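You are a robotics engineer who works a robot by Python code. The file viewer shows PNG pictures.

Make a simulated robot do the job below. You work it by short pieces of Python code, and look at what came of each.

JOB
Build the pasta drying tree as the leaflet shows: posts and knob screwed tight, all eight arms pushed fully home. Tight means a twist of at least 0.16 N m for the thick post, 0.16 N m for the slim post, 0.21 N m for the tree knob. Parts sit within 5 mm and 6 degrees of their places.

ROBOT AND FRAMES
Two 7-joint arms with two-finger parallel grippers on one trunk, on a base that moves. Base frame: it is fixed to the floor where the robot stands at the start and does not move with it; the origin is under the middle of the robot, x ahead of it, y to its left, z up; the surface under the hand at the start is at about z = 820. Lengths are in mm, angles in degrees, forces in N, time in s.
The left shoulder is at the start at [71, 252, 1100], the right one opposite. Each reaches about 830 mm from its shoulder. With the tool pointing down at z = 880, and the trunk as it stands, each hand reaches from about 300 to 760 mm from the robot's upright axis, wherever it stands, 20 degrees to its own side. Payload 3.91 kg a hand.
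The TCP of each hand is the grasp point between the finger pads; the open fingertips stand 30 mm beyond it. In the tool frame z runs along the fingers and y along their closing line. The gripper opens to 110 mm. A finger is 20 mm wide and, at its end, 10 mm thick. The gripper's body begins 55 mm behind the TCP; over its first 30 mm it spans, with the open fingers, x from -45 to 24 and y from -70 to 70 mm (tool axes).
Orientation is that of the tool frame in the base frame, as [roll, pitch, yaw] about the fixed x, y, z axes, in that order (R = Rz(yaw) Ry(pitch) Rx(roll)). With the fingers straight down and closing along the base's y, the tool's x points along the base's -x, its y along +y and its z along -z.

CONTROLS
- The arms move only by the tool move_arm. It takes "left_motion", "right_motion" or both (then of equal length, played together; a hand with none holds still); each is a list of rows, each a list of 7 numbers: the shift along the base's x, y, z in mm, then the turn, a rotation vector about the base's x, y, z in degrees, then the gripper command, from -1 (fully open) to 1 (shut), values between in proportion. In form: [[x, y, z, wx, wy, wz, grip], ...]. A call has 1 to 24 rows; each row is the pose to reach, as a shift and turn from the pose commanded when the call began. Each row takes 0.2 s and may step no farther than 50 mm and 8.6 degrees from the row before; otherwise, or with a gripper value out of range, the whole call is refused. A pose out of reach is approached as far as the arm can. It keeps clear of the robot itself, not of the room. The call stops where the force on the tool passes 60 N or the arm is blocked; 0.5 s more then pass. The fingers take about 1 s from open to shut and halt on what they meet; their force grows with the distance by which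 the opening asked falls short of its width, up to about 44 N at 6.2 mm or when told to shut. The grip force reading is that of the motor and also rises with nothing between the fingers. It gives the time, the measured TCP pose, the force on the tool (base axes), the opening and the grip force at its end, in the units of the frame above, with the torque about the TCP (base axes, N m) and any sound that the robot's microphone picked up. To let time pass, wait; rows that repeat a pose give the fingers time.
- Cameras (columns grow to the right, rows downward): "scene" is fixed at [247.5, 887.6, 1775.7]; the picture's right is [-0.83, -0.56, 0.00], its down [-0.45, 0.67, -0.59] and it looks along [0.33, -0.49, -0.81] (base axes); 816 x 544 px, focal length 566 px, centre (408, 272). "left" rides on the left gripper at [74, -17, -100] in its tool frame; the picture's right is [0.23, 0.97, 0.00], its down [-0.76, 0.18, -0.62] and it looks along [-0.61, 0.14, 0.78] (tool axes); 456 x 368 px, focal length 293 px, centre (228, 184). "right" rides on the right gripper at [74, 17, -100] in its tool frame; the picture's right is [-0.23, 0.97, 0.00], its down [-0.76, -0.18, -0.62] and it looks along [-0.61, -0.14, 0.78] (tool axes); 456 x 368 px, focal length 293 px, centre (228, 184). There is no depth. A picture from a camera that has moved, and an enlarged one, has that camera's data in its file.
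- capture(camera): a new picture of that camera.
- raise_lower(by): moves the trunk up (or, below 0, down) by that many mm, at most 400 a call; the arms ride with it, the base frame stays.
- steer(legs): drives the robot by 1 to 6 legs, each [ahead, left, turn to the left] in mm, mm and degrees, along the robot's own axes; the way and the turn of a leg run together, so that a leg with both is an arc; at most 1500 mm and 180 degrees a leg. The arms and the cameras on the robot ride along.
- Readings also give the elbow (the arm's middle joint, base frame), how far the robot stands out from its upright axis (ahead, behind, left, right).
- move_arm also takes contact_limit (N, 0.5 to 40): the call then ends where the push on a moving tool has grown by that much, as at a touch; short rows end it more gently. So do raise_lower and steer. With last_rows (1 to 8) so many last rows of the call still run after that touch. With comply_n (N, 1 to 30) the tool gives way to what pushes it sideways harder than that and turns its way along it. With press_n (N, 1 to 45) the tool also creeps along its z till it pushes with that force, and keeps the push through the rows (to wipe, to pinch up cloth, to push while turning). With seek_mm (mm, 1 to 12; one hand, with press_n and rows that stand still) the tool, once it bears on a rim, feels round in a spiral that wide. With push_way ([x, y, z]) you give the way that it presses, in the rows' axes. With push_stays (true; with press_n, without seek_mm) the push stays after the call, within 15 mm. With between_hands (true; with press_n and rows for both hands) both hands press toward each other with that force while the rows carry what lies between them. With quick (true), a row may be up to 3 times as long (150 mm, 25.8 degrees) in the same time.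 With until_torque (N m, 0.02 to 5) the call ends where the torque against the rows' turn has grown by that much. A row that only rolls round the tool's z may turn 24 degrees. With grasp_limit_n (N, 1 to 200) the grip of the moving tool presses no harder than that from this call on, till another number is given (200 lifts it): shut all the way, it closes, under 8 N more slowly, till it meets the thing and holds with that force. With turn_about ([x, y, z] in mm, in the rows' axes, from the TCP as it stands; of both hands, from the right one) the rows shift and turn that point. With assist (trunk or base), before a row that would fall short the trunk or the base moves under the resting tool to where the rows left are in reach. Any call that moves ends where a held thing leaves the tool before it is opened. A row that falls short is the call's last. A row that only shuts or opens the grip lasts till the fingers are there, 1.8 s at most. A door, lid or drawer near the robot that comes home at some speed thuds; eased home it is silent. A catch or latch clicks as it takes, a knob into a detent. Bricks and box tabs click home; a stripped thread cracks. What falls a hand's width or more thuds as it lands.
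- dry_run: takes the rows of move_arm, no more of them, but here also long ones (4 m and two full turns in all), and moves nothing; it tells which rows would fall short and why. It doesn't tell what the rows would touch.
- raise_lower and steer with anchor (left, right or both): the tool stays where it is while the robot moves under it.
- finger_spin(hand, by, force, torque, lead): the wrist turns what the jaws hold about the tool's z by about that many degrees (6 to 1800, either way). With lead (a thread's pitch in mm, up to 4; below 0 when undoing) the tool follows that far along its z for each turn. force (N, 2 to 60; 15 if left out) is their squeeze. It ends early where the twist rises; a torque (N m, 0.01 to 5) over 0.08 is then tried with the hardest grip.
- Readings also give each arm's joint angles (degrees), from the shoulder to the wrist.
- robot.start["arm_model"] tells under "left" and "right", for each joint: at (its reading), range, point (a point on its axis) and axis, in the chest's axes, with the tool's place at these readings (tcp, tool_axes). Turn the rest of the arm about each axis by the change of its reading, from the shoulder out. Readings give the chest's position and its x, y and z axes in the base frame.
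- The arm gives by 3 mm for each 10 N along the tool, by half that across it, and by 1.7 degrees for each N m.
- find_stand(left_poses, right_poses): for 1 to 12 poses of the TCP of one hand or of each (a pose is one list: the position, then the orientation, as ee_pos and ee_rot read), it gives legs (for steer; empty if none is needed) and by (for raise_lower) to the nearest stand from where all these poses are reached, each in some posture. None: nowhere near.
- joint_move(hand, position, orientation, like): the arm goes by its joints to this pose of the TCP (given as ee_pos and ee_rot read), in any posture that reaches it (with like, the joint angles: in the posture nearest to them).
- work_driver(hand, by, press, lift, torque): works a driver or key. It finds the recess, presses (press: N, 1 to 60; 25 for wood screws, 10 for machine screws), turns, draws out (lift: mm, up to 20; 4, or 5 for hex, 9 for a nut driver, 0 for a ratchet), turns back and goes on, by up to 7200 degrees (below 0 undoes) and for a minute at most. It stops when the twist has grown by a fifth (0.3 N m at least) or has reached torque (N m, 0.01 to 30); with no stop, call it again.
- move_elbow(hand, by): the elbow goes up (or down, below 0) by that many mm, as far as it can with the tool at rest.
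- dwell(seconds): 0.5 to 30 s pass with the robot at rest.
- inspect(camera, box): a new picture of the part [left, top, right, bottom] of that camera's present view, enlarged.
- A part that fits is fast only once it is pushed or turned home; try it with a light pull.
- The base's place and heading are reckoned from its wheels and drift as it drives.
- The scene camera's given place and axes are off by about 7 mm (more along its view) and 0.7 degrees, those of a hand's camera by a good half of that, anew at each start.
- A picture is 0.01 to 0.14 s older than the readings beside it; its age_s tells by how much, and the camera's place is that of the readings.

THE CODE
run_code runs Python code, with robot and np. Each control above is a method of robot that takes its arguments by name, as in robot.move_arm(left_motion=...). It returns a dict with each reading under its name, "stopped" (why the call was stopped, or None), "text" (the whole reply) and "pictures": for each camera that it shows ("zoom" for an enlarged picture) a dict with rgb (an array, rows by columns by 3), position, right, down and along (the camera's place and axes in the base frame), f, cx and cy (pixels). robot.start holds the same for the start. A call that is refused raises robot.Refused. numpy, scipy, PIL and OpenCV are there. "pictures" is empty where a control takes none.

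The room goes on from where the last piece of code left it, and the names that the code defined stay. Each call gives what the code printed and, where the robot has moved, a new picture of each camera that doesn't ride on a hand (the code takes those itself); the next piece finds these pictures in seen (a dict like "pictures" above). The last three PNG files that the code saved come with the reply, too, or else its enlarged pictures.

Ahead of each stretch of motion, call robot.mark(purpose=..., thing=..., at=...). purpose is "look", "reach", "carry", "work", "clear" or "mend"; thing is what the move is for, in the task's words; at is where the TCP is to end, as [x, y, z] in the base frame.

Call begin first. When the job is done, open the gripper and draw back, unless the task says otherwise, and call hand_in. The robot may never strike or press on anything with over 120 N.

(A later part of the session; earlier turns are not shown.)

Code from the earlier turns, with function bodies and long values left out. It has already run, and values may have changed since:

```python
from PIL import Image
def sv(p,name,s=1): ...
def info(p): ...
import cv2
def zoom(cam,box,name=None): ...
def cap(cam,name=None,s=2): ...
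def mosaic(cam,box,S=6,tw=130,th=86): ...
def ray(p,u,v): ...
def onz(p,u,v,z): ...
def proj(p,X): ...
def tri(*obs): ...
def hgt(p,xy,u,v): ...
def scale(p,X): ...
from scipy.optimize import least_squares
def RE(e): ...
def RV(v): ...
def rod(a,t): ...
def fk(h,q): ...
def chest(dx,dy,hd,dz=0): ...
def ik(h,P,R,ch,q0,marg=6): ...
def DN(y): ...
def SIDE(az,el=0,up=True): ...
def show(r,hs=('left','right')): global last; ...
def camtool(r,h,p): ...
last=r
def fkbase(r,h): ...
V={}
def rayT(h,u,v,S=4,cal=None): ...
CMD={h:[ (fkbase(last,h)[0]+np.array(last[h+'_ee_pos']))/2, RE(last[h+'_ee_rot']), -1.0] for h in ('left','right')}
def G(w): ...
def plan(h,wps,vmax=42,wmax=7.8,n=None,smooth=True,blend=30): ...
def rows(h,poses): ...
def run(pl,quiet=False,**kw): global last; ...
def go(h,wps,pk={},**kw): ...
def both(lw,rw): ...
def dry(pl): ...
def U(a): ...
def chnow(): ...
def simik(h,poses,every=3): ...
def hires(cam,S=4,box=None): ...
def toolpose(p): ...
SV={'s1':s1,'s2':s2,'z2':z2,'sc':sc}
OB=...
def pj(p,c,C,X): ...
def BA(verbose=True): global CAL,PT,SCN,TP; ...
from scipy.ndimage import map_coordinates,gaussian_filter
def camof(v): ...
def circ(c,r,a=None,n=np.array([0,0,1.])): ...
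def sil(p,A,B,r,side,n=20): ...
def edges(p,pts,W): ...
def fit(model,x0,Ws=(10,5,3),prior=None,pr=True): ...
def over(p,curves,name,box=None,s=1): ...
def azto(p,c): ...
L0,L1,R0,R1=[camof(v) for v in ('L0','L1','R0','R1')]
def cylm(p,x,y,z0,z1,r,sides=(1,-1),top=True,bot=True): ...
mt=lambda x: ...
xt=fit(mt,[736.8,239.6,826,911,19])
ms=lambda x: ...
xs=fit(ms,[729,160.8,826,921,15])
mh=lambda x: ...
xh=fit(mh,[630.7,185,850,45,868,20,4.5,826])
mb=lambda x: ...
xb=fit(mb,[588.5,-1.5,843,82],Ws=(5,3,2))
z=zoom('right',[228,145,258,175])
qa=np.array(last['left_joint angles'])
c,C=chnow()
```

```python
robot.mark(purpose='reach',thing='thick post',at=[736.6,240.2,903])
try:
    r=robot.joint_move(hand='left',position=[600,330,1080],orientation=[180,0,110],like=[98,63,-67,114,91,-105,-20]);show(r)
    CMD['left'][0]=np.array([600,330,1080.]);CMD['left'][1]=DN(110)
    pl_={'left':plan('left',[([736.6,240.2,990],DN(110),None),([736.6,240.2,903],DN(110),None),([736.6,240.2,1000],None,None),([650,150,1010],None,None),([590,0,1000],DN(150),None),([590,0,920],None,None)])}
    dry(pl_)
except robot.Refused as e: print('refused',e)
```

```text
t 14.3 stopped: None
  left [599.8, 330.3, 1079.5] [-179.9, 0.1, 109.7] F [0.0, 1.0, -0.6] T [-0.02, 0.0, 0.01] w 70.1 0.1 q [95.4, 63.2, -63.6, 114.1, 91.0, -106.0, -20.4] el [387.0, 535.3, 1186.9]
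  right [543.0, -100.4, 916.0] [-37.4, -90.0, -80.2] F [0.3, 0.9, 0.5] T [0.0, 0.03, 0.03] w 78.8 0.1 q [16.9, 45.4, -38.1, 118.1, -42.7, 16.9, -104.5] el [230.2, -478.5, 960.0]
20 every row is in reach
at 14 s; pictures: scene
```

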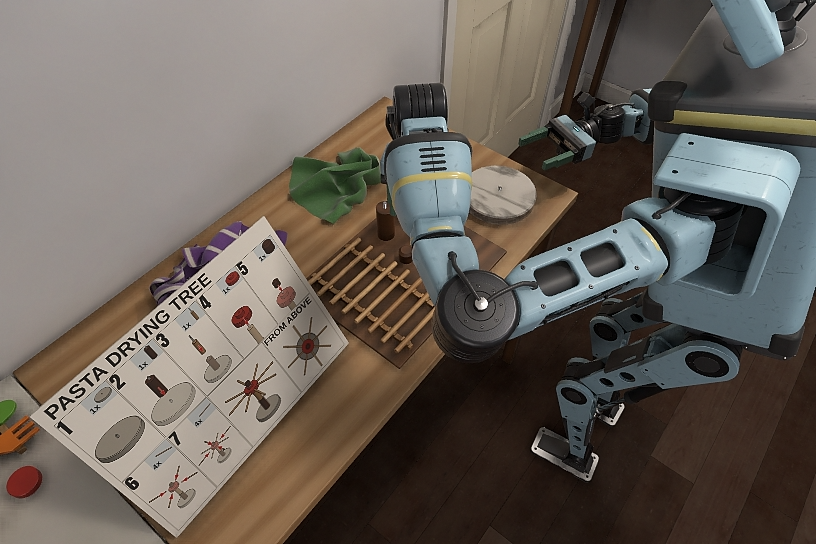

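```python
V['L2']=hires('left');sv(V['L2'],'a.png')
SV['s3']=zoom('scene',[440,140,590,240],'c.png')
robot.mark(purpose='reach',thing='thick post',at=[736.6,240.2,903])
r=go('left',[([736.6,240.2,990],DN(110),G(60)),([736.6,240.2,903],None,G(52))])
V['L3']=hires('left');L3=camof('L3')
m=lambda x:[(L3,circ([x[0],x[1],x[2]],19,110+np.arange(-60,61,5))),(L3,circ([x[0],x[1],x[2]+85],19,110+np.arange(-70,71,5)))]+[(L3,sil(L3,[x[0],x[1],832],[x[0],x[1],868],19,s)) for s in (1,-1)]
x=fit(m,xt[:3],Ws=(14,6,3));print('in tool',L3['R'].T@(x+[0,0,60]-L3['P']),L3['P'])
over(L3,[c for q,c in m(x)],'b.png')
```

```text
t 16.5 stopped: None
  left [735.8, 241.6, 903.2] [179.8, -0.2, 109.9] F [0.4, -0.1, 0.2] T [-0.02, 0.01, -0.01] w 51.0 0.0 q [86.3, 35.0, -74.4, 77.9, 71.8, -88.8, -29.5] el [485.4, 416.0, 1108.5]
  left joints allow a turn about the tool's z of [140.0, -220.0]
   left read-cmd [-0.8  1.4  0.2] fk-cmd [0.82 1.61 0.72] rot [ 0.26 -0.12 -0.1 ]
fit [736.66 240.13 827.94] n 91 med 0.32
in tool [-1.05 -1.47 15.27] [737.64 241.54 903.22]
at 17 s; pictures: scene, a.png, c.png, b.png
```

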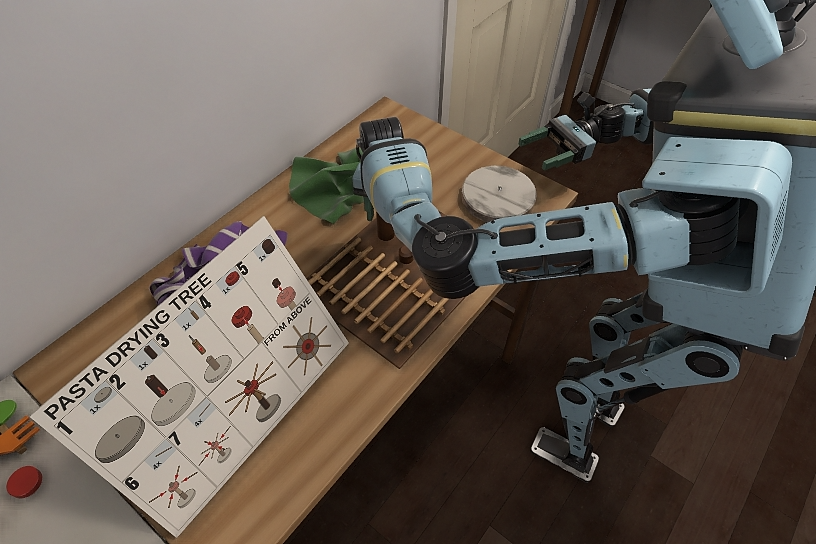

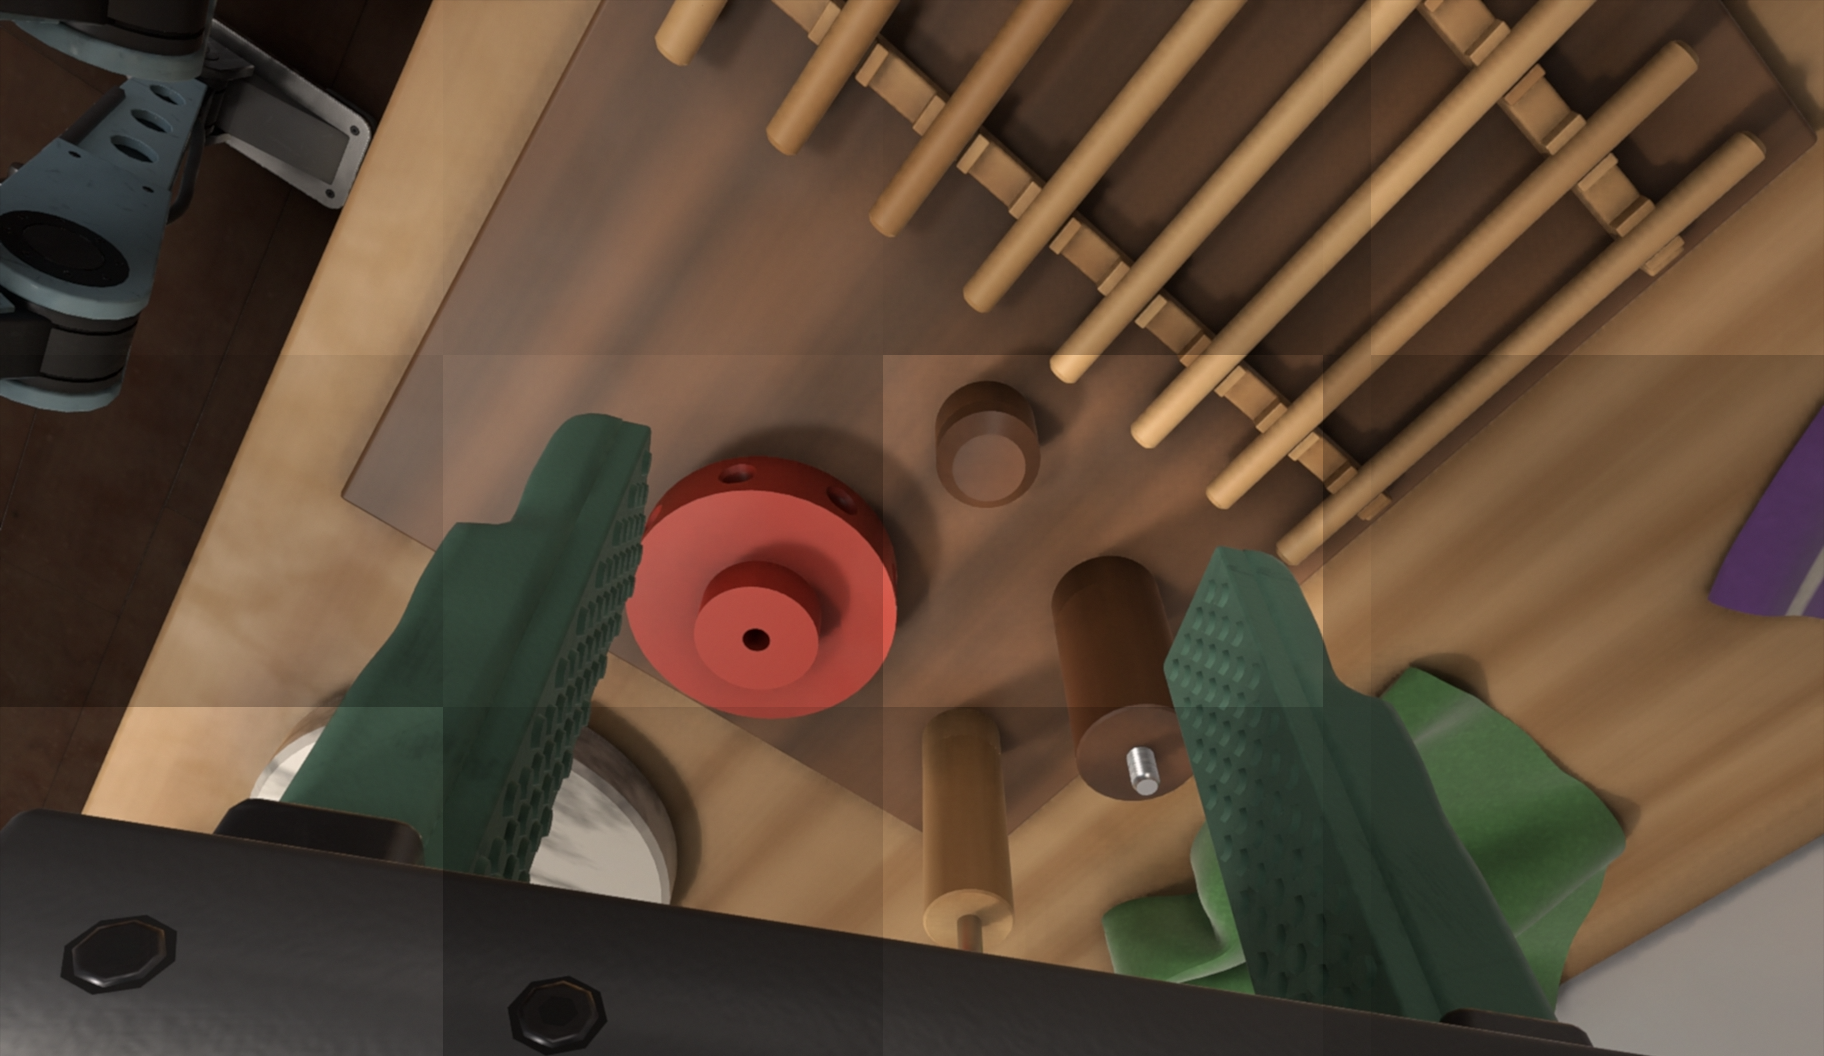

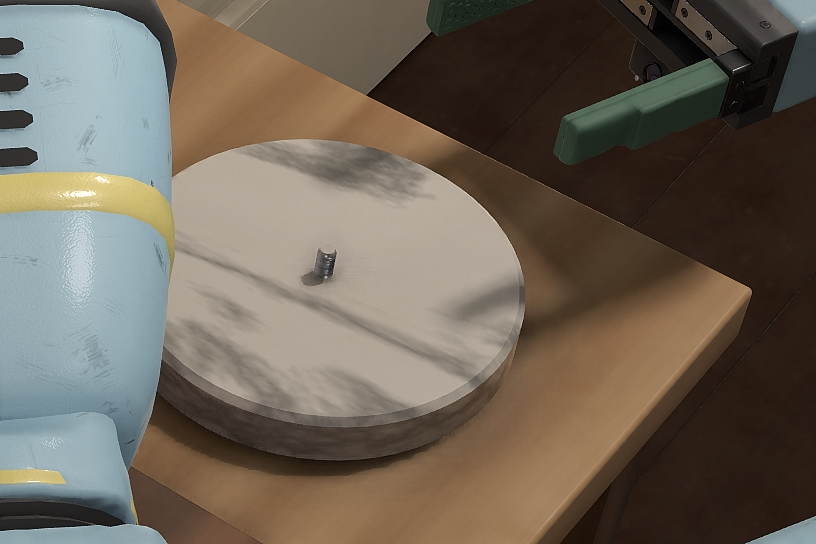

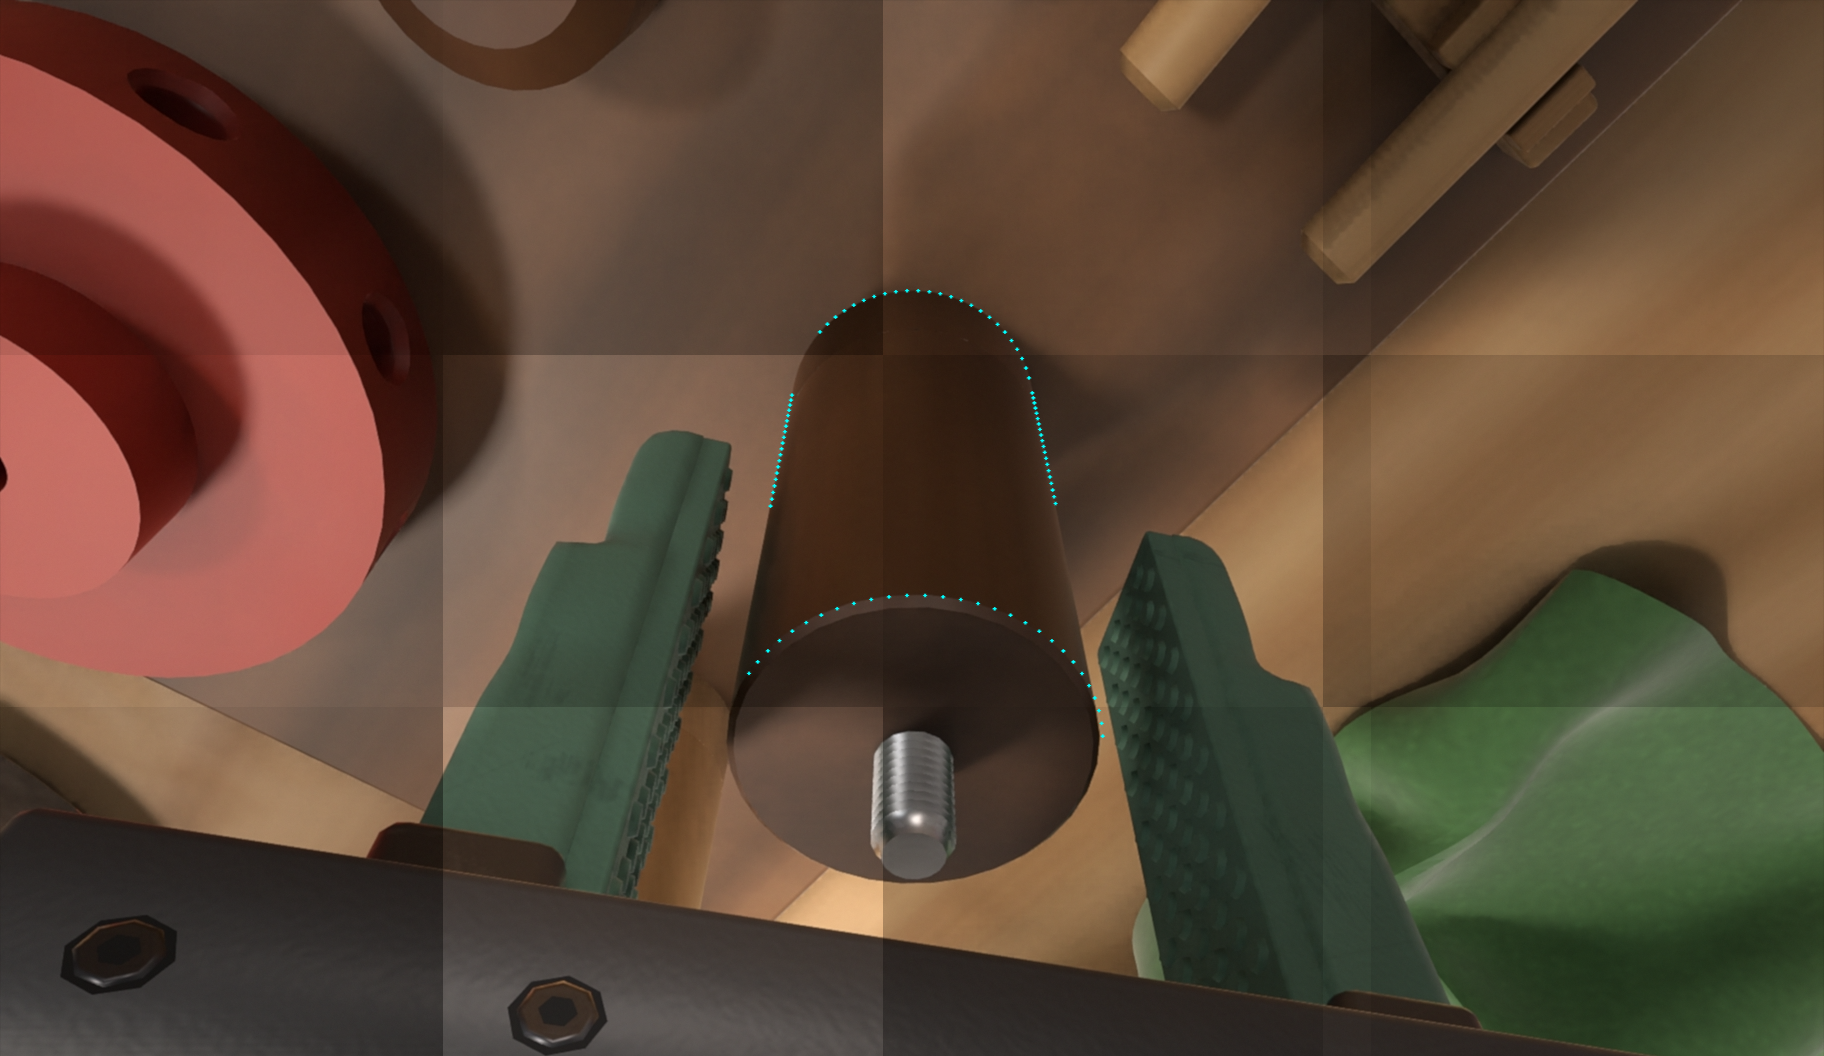

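```python
def grip(h,g,d=(0,0,0),R=None,**kw):
    p=CMD[h][0]+np.array(d,float);R=CMD[h][1] if R is None else R
    pre=[(p,R,CMD[h][2])] if np.linalg.norm(d)>.25 else []
    return run({h:pre+[(p,R,g)]},**kw)
r=grip('left',1,[-1.0,-1.4,0])
TC=np.array([589.5,-2.2])
if 33<r['left_grip_width']<40:
    robot.mark(purpose='carry',thing='thick post',at=[589.5,-2.2,925])
    p0=CMD['left'][0]
    r=go('left',[(p0+[0,0,45],None,None),([675,225,968],DN(120),None),([615,100,972],DN(150),None),([*TC,968],DN(170),None),([*TC,940],None,None)])
    V['L4']=hires('left');V['R2']=hires('right');sv(V['L4'],'a.png');sv(V['R2'],'b.png')
```

```text
t 17.6 stopped: None
  left [736.5, 239.0, 903.4] [179.8, -0.1, 109.9] F [-0.5, 0.2, -0.2] T [-0.04, 0.04, 0.02] w 36.9 43.8 q [86.3, 34.9, -74.4, 78.2, 71.8, -88.9, -29.2] el [485.2, 416.6, 1107.8]
  left joints allow a turn about the tool's z of [140.0, -220.0]
   left read-cmd [0.9 0.2 0.4] fk-cmd [0.89 0.69 1.16] rot [ 0.16 -0.15 -0.1 ]
t 20.3 stopped: None
  left [588.7, -1.6, 940.0] [180.0, -0.1, 170.0] F [-1.3, 0.5, -0.6] T [-0.04, -0.01, 0.0] w 36.9 43.9 q [85.9, 12.6, -78.2, 99.2, 69.5, -99.7, 72.6] el [521.5, 293.0, 1091.3]
  left joints allow a turn about the tool's z of [240.0, -100.0]
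   left read-cmd [-0.8  0.6  0. ] fk-cmd [-0.15  0.37  1.01] rot [0.02 0.1  0.  ]
at 20 s; pictures: scene, a.png, b.png
```

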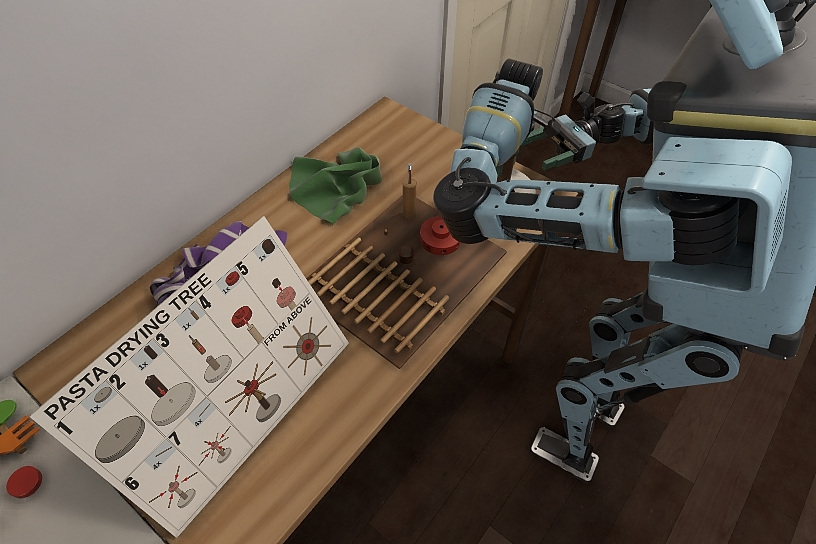

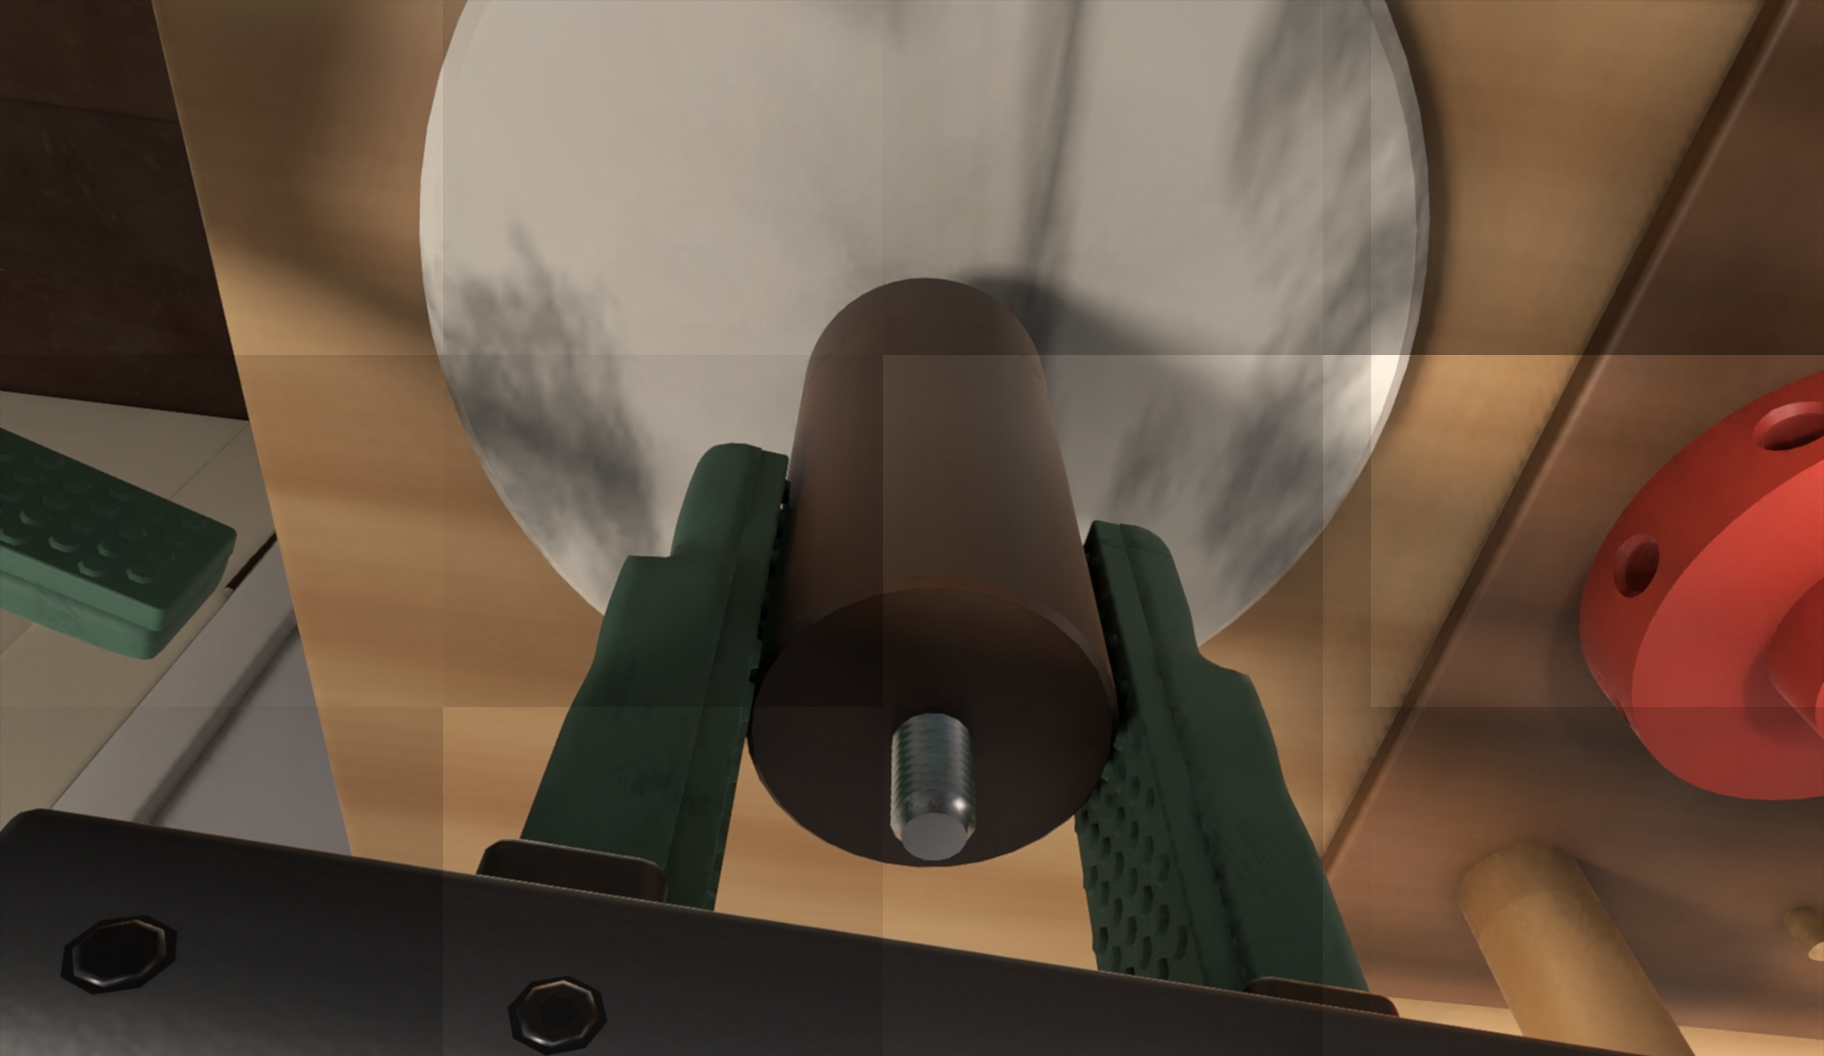

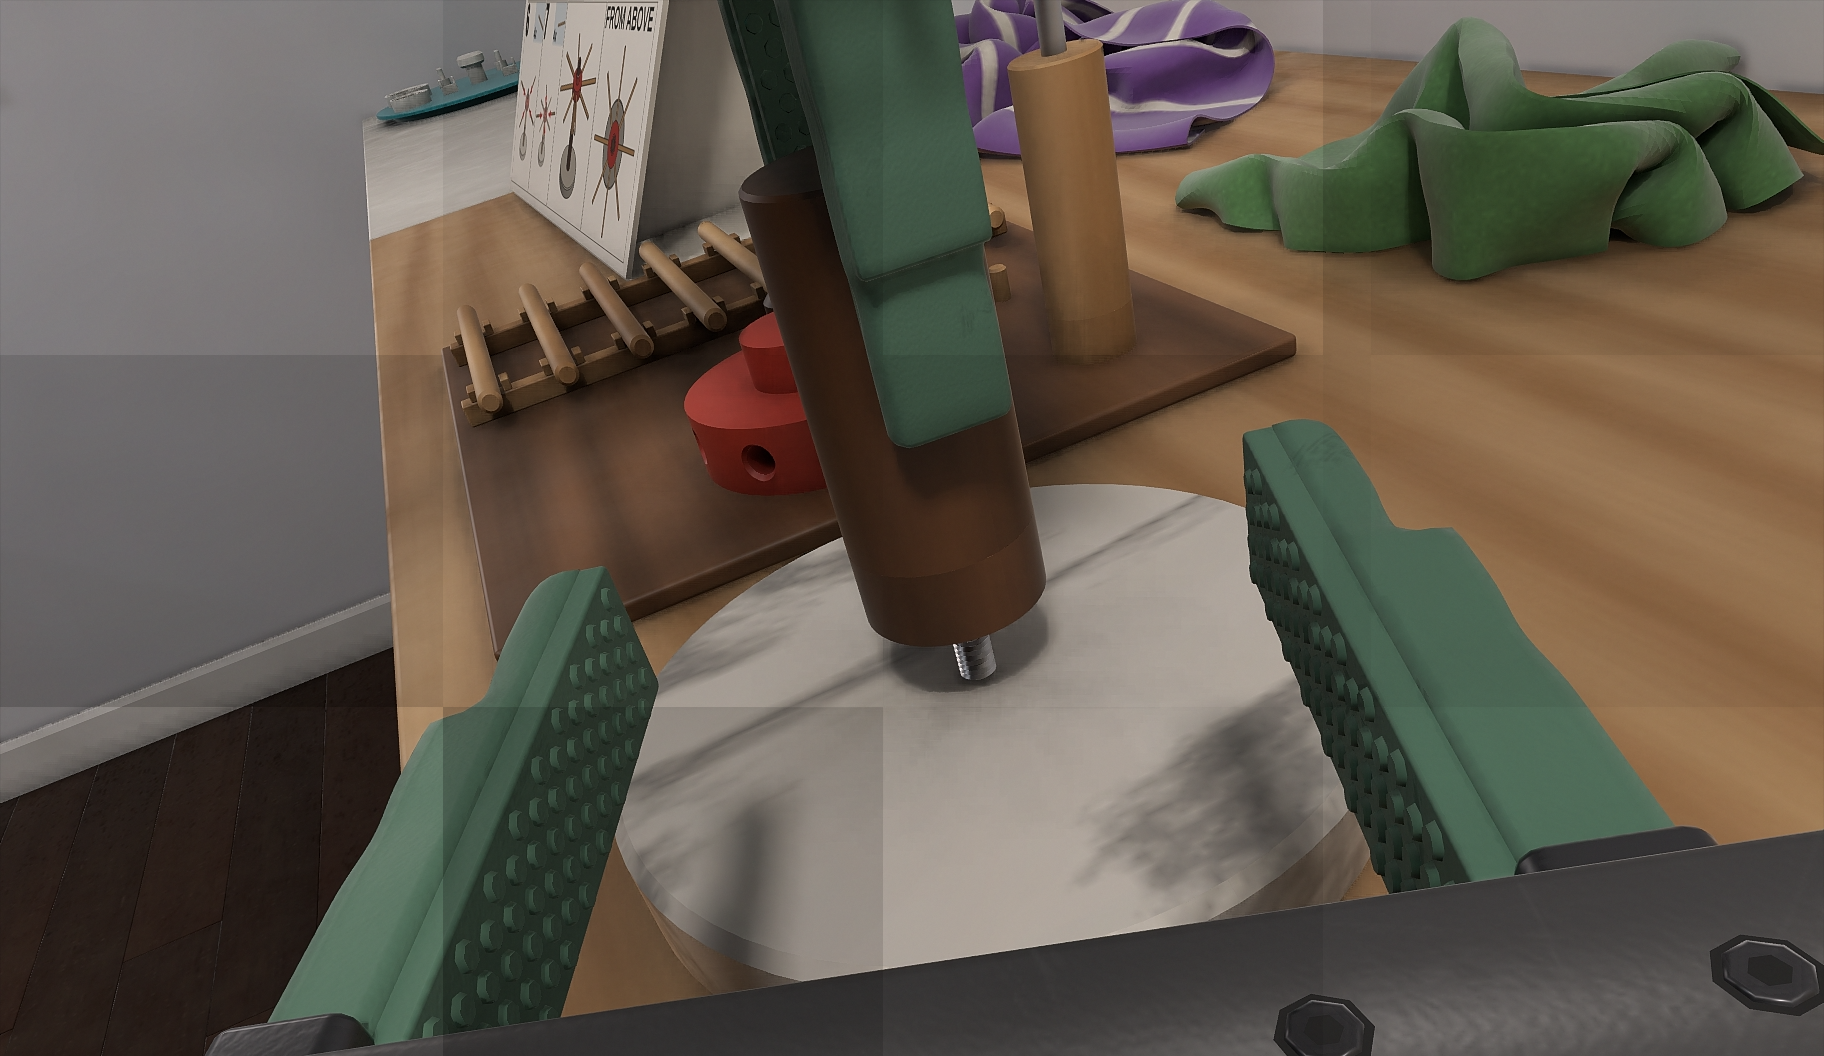

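```python
L4,R2=camof('L4'),camof('R2')
mP=lambda x:[(L4,circ(x[:3],19,170+np.arange(-65,66,5))),(L4,circ([x[0],x[1],x[2]+85],19,170+np.arange(-70,71,5)))]+[(L4,sil(L4,x[:3]+[0,0,3],x[:3]+[0,0,35],19,s)) for s in (1,-1)]
xp=fit(mP,[589.5,-2.2,864.5],Ws=(12,6,3));print('post in tool',L4['R'].T@(xp-L4['P']))
mB=lambda x:[(L4,circ(x[:3],82,np.arange(40,120,3))),(L4,circ(x[:3]-[0,0,3],85,np.arange(65,120,3))),(L4,circ(x[:3]-[0,0,3],85,np.arange(240,290,3))),(L4,circ(x[:3],82,np.arange(235,270,3))),(L4,circ(x[:3],82,np.arange(312,322,2)))]
xq=fit(mB,[589.5,-2.2,843.6],Ws=(6,4,2));print('L: post-base',xp-xq)
over(L4,[c for q,c in mP(xp)+mB(xq)],'a.png',[350,0,1500,900])
a=azto(R2,TC)
mP2=lambda x:[(R2,circ(x[:3],19,a+np.arange(-75,76,5)))]+[(R2,sil(R2,x[:3]+[0,0,3],x[:3]+[0,0,30],19,s)) for s in (1,-1)]
xp2=fit(mP2,xp,Ws=(10,5,3))
mB2=lambda x:[(R2,circ(x[:3],82,np.arange(18,50,2))),(R2,circ(x[:3],82,np.arange(98,125,2))),(R2,circ(x[:3],82,np.arange(170,205,2))),(R2,circ(x[:3],3.8,a+np.arange(-60,61,15)))]
xq2=fit(mB2,[589.5,-2.2,843.6],Ws=(6,4,2));print('R: post-base',xp2-xq2)
over(R2,[c for q,c in mP2(xp2)+mB2(xq2)],'b.png',[550,100,1400,1000])
```

```text
fit [587.47  -2.59 867.8 ] n 90 med 1.01
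post in tool [ 1.58 -0.55 72.57]
fit [589.12  -2.25 843.32] n 70 med 0.23
L: post-base [-1.65 -0.33 24.48]
fit [587.97  -1.38 865.39] n 71 med 0.09
fit [588.87  -0.68 844.1 ] n 57 med 0.22
R: post-base [-0.9  -0.7  21.29]
at 20 s; pictures: a.png, b.png
```

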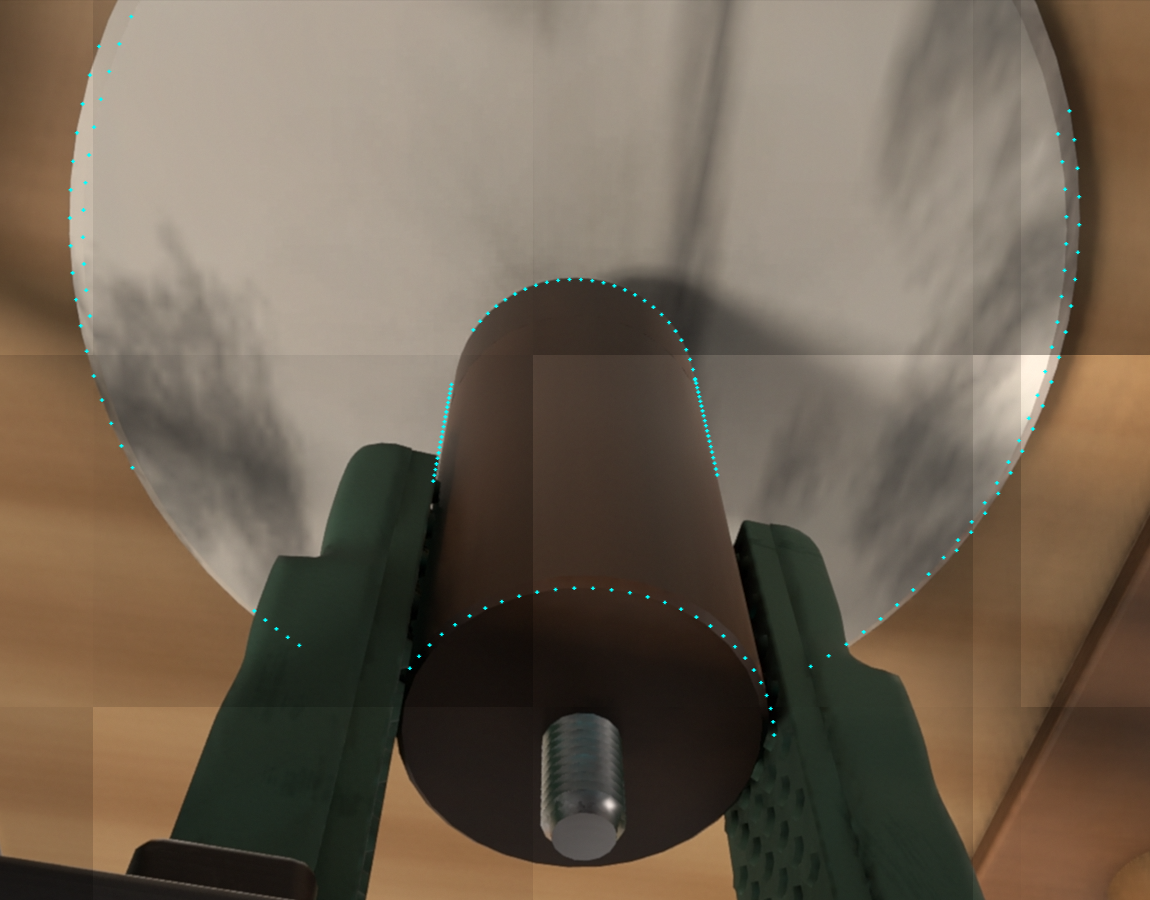

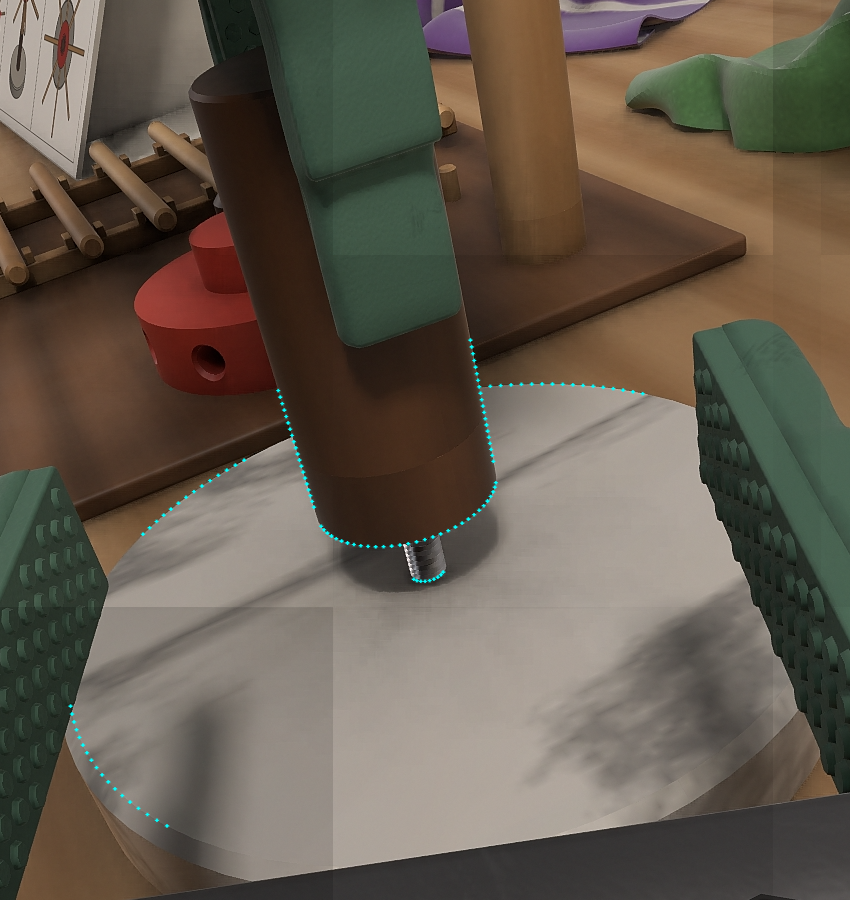

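```python
def sync(h,r,axis=None):
    """after a stop: re-estimate the commanded pose from the readings"""
    p=(np.array(r[h+'_ee_pos'])+fkbase(r,h)[0])/2
    if axis is None: CMD[h][0]=p
    else:
        a=np.array(axis,float);CMD[h][0]=CMD[h][0]+a*((p-CMD[h][0])@a)
def line(h,ds,R=None,g=None):
    return [(CMD[h][0]+np.array(d,float),CMD[h][1] if R is None else R,CMD[h][2] if g is None else g) for d in ds]
r=run({'left':line('left',[[.6,.5,-z] for z in (3,6,9,12,15,18,21)])},contact_limit=4);print(r['text'])
sync('left',r,[0,0,1])
def rview(name,box=[190,100,290,185]):
    z=zoom('right',box);z['r']=last;z['cam']='right';V[name]=z;return camof(name)
def bottomz(p,c,rad,z0,W=(14,6,3)):
    a=azto(p,c);m=lambda x:[(p,circ(x[:3],rad,a+np.arange(-70,71,5)))]+[(p,sil(p,x[:3]+[0,0,2],x[:3]+[0,0,22],rad,s)) for s in (1,-1)]
    x=fit(m,[c[0],c[1],z0],Ws=W);return x,[c for q,c in m(x)]
p=rview('t');x,cs=bottomz(p,xq2,19,CMD['left'][0][2]-75);over(p,cs,'a.png',s=2)
```

```text
t 21.8 stopped: stopped in row 5 (left hand): the force on the tool changed by as much as was asked; the commanded pose now lies on the row's line, as far along as the tool got
  left [591.2, -2.8, 932.5] [180.0, -0.1, 169.9] F [-0.7, -0.3, 0.0] T [-0.03, -0.02, 0.0] w 36.9 43.7 q [85.2, 12.8, -78.6, 98.8, 68.6, -99.0, 72.0] el [520.5, 296.3, 1082.9]
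  left joints allow a turn about the tool's z of [240.0, -110.0]
  stopped in row 5 (left hand) the force on the tool changed by as much as was asked; the commanded pose now lies on the row's line, as far along as the tool got
   left read-cmd [ 1.1 -1.1 13.5] fk-cmd [ 0.6   0.88 14.05] rot [ 0.02  0.1  -0.1 ]
t: 21.8
left_ee_pos: [591.2, -2.8, 932.5]
left_ee_rot: [180.0, -0.1, 169.9]
left_ft_force: [-0.7, -0.3, 0.0]
left_ft_torque: [-0.03, -0.02, 0.0]
left_grip_width: 36.9
left_grasp_force: 43.7
left_joint angles: [85.2, 12.8, -78.6, 98.8, 68.6, -99.0, 72.0]
left_elbow: [520.5, 296.3, 1082.9]
right_ee_pos: [542.9, -100.3, 916.2]
right_ee_rot: [-32.6, -89.8, -85.0]
right_ft_force: [0.4, -0.6, 0.7]
right_ft_torque: [0.0, 0.0, 0.0]
right_grip_width: 78.8
right_grasp_force: 0.1
right_joint angles: [17.0, 45.5, -38.2, 118.2, -42.8, 16.8, -104.4]
right_elbow: [230.2, -478.5, 960.0]
left joints allow a turn about the tool's z of: [240.0, -110.0]
trunk travel left (down, up): [-465.0, 50.0]
robot x, y, heading: [170.6, 0.8, 0.3]
stands out: [464.0, 280.0, 356.0, 556.0]
chest position: [194.8, 0.5, 1216.2]
chest axes: [[0.9503, -0.0006, -0.3114], [0.0006, 1.0, 0.0], [0.3114, -0.0002, 0.9503]]
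stopped in row 5 (left hand): the force on the tool changed by as much as was asked; the commanded pose now lies on the row's line, as far along as the tool got
fit [589.53   0.04 856.45] n 69 med 0.05
at 22 s; pictures: scene, a.png
```

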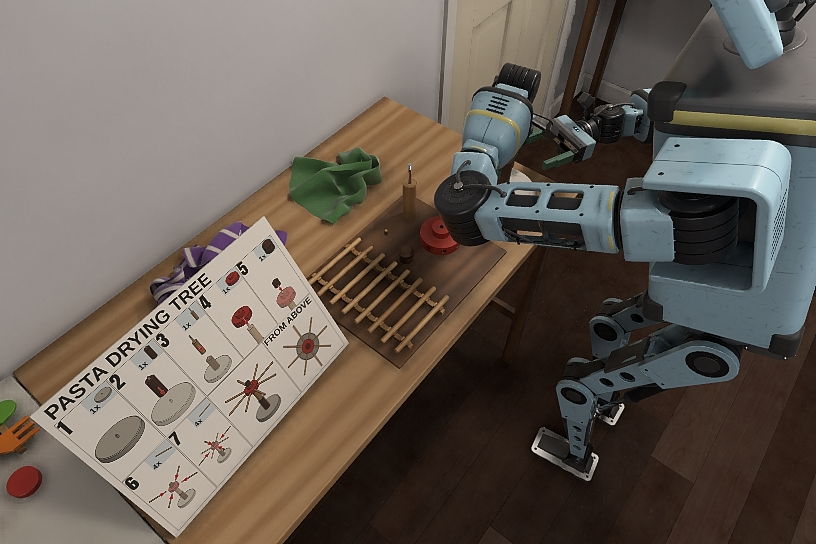

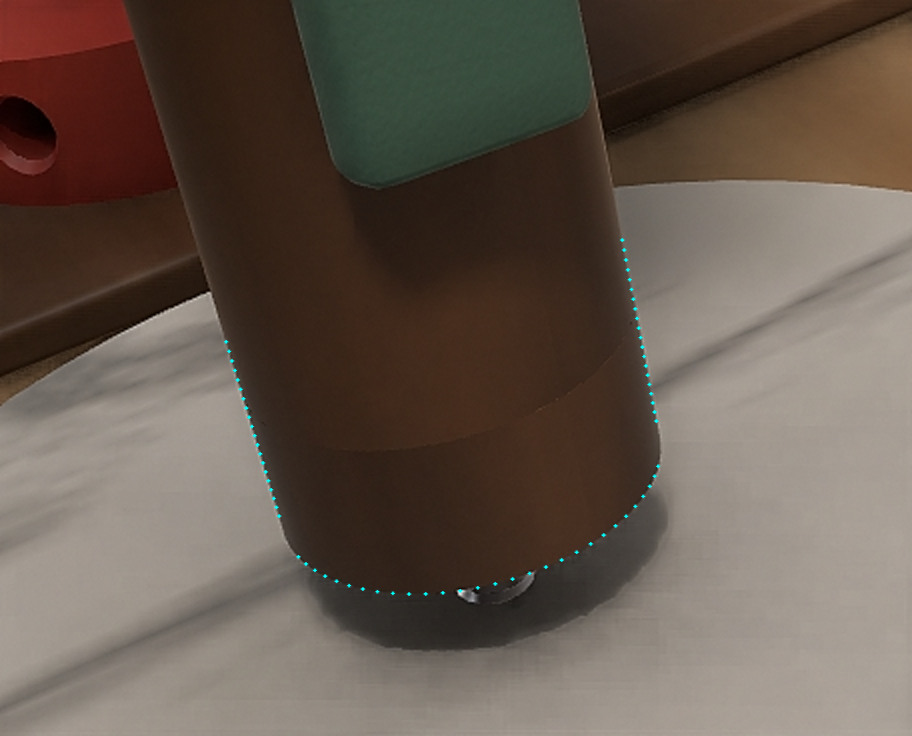

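```python
TP['t']=TP['R2']=toolpose(V['R2'])
p=rview('t');x0_,cs=bottomz(p,xq2,19,856.5)
def yawof(R): return np.degrees(np.arctan2(R[1,0],R[0,0]))
def turn(h,deg,step=20,**kw):
    n=int(np.ceil(abs(deg)/step));p,R,g=CMD[h]
    rw=[[0,0,0,0,0,-deg*(i+1)/n,g] for i in range(n)]
    r=robot.move_arm(**{h+'_motion':rw},**kw);show(r,(h,))
    CMD[h][1]=RV([0,0,-deg])@R if not r['stopped'] else RV([0,0,yawof(RE(r[h+'_ee_rot']))-yawof(R)])@R
    sync(h,r,[0,0,1]);return r
robot.mark(purpose='work',thing='thick post',at=[589.5,-2.2,919])
r=turn('left',220,press_n=5,until_torque=0.15)
p=rview('t');x,cs=bottomz(p,xq2,19,CMD['left'][0][2]-75.5);over(p,cs,'a.png',s=2)
```

```text
fit [589.43   0.18 856.92] n 69 med 0.02
t 24.8 stopped: None
  left [588.0, -1.1, 922.0] [179.8, 0.0, -50.4] F [-5.8, 1.8, 3.7] T [0.02, -0.01, 0.04] w 36.9 43.5 q [96.8, 13.9, -93.6, 98.8, 78.4, -85.4, -144.7] el [535.2, 302.3, 1140.0]
  left joints allow a turn about the tool's z of [20.0, -330.0]
fit [589.64   0.15 845.18] n 69 med 0.22
at 25 s; pictures: scene, a.png
```

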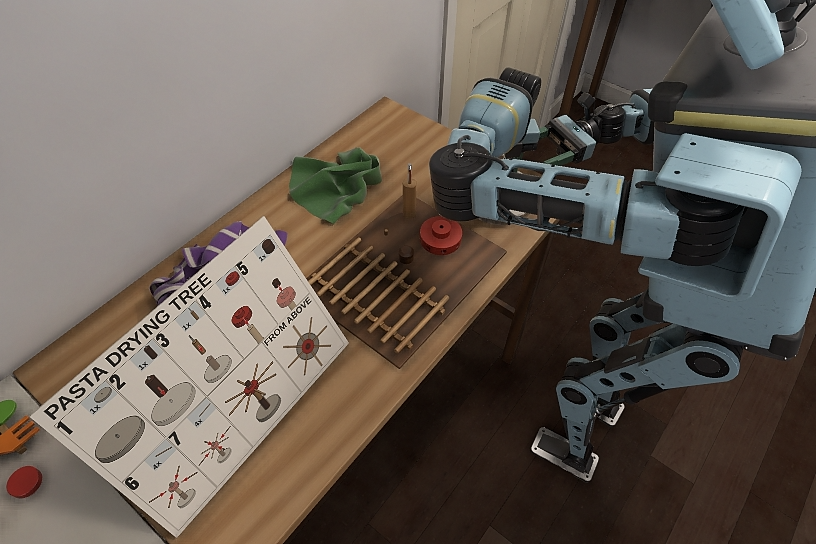

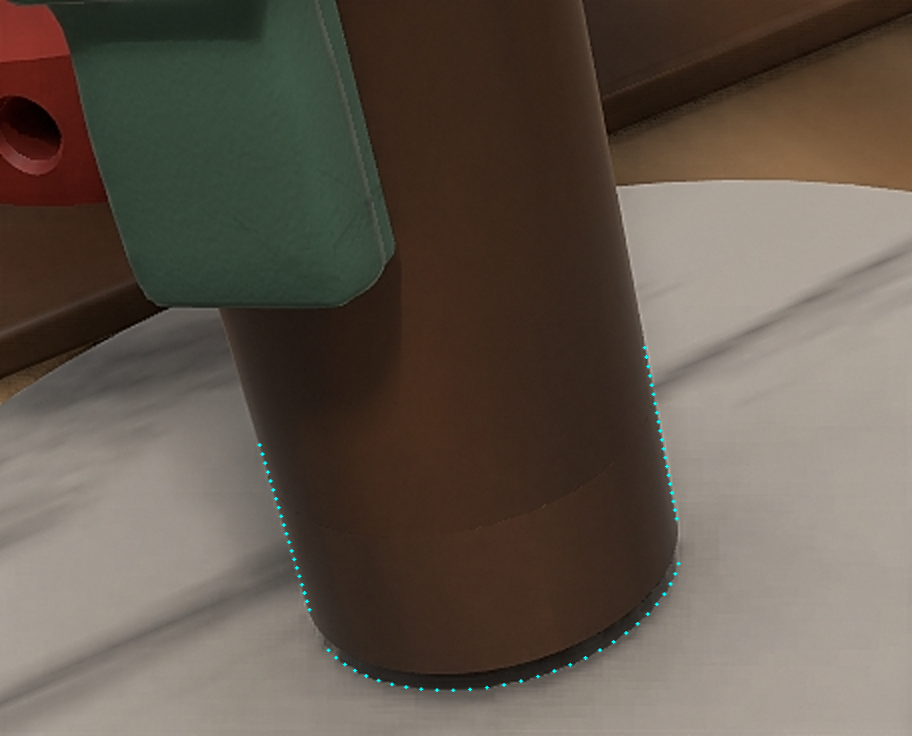

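```python
x,cs=bottomz(p,xq2,19,847.2,W=(4,3,2))
r=robot.finger_spin(hand='left',by=1080,force=20,torque=0.25,lead=1.25);print(r['text']);last=r
p=rview('t');x,cs=bottomz(p,xq2,19,844.8,W=(6,3,2));sv(p,'a.png',2)
V['R3']=hires('right');sv(V['R3'],'b.png')
```

```text
code16:18: RuntimeWarning: invalid value encountered in sqrt
  o=r*(w*r/d+side*np.cross(ax,w)*np.sqrt(1-(r/d)**2));return np.linspace(A,B,n)+o
fit [589.65   0.17 845.16] n 69 med 0.22
t: 74.6
left_ee_pos: [588.4, -2.3, 920.3]
left_ee_rot: [-179.8, 0.9, 130.1]
left_ft_force: [-0.3, 0.2, 1.0]
left_mean force: [-0.06, 0.08, 0.05]
left_ft_torque: [0.01, -0.02, 0.03]
left_grip_width: 57.3
left_grasp_force: 0.0
left_joint angles: [67.4, 7.2, -60.0, 99.1, 49.5, -113.2, 21.9]
left_elbow: [473.8, 266.4, 1000.5]
right_ee_pos: [543.0, -100.8, 915.1]
right_ee_rot: [-35.2, -89.8, -82.4]
right_ft_force: [0.6, -0.1, -0.3]
right_mean force: [0.36, 0.1, -0.07]
right_ft_torque: [0.04, -0.02, 0.01]
right_grip_width: 78.8
right_grasp_force: 0.1
right_joint angles: [17.0, 45.5, -38.2, 118.2, -42.8, 16.8, -104.4]
right_elbow: [230.2, -478.5, 960.0]
trunk travel left (down, up): [-465.0, 50.0]
robot x, y, heading: [170.6, 0.8, 0.3]
stands out: [473.0, 280.0, 333.0, 556.0]
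chest position: [195.4, -0.8, 1215.2]
chest axes: [[0.9502, -0.0006, -0.3115], [0.0006, 1.0, 0.0], [0.3115, -0.0002, 0.9502]]
fingers rolled: 957.0
strokes: 8
stopped: the twist at the wrist rose to the torque asked for
fit [589.41   1.38 843.26] n 69 med 0.23
at 75 s; pictures: scene, a.png, b.png
```

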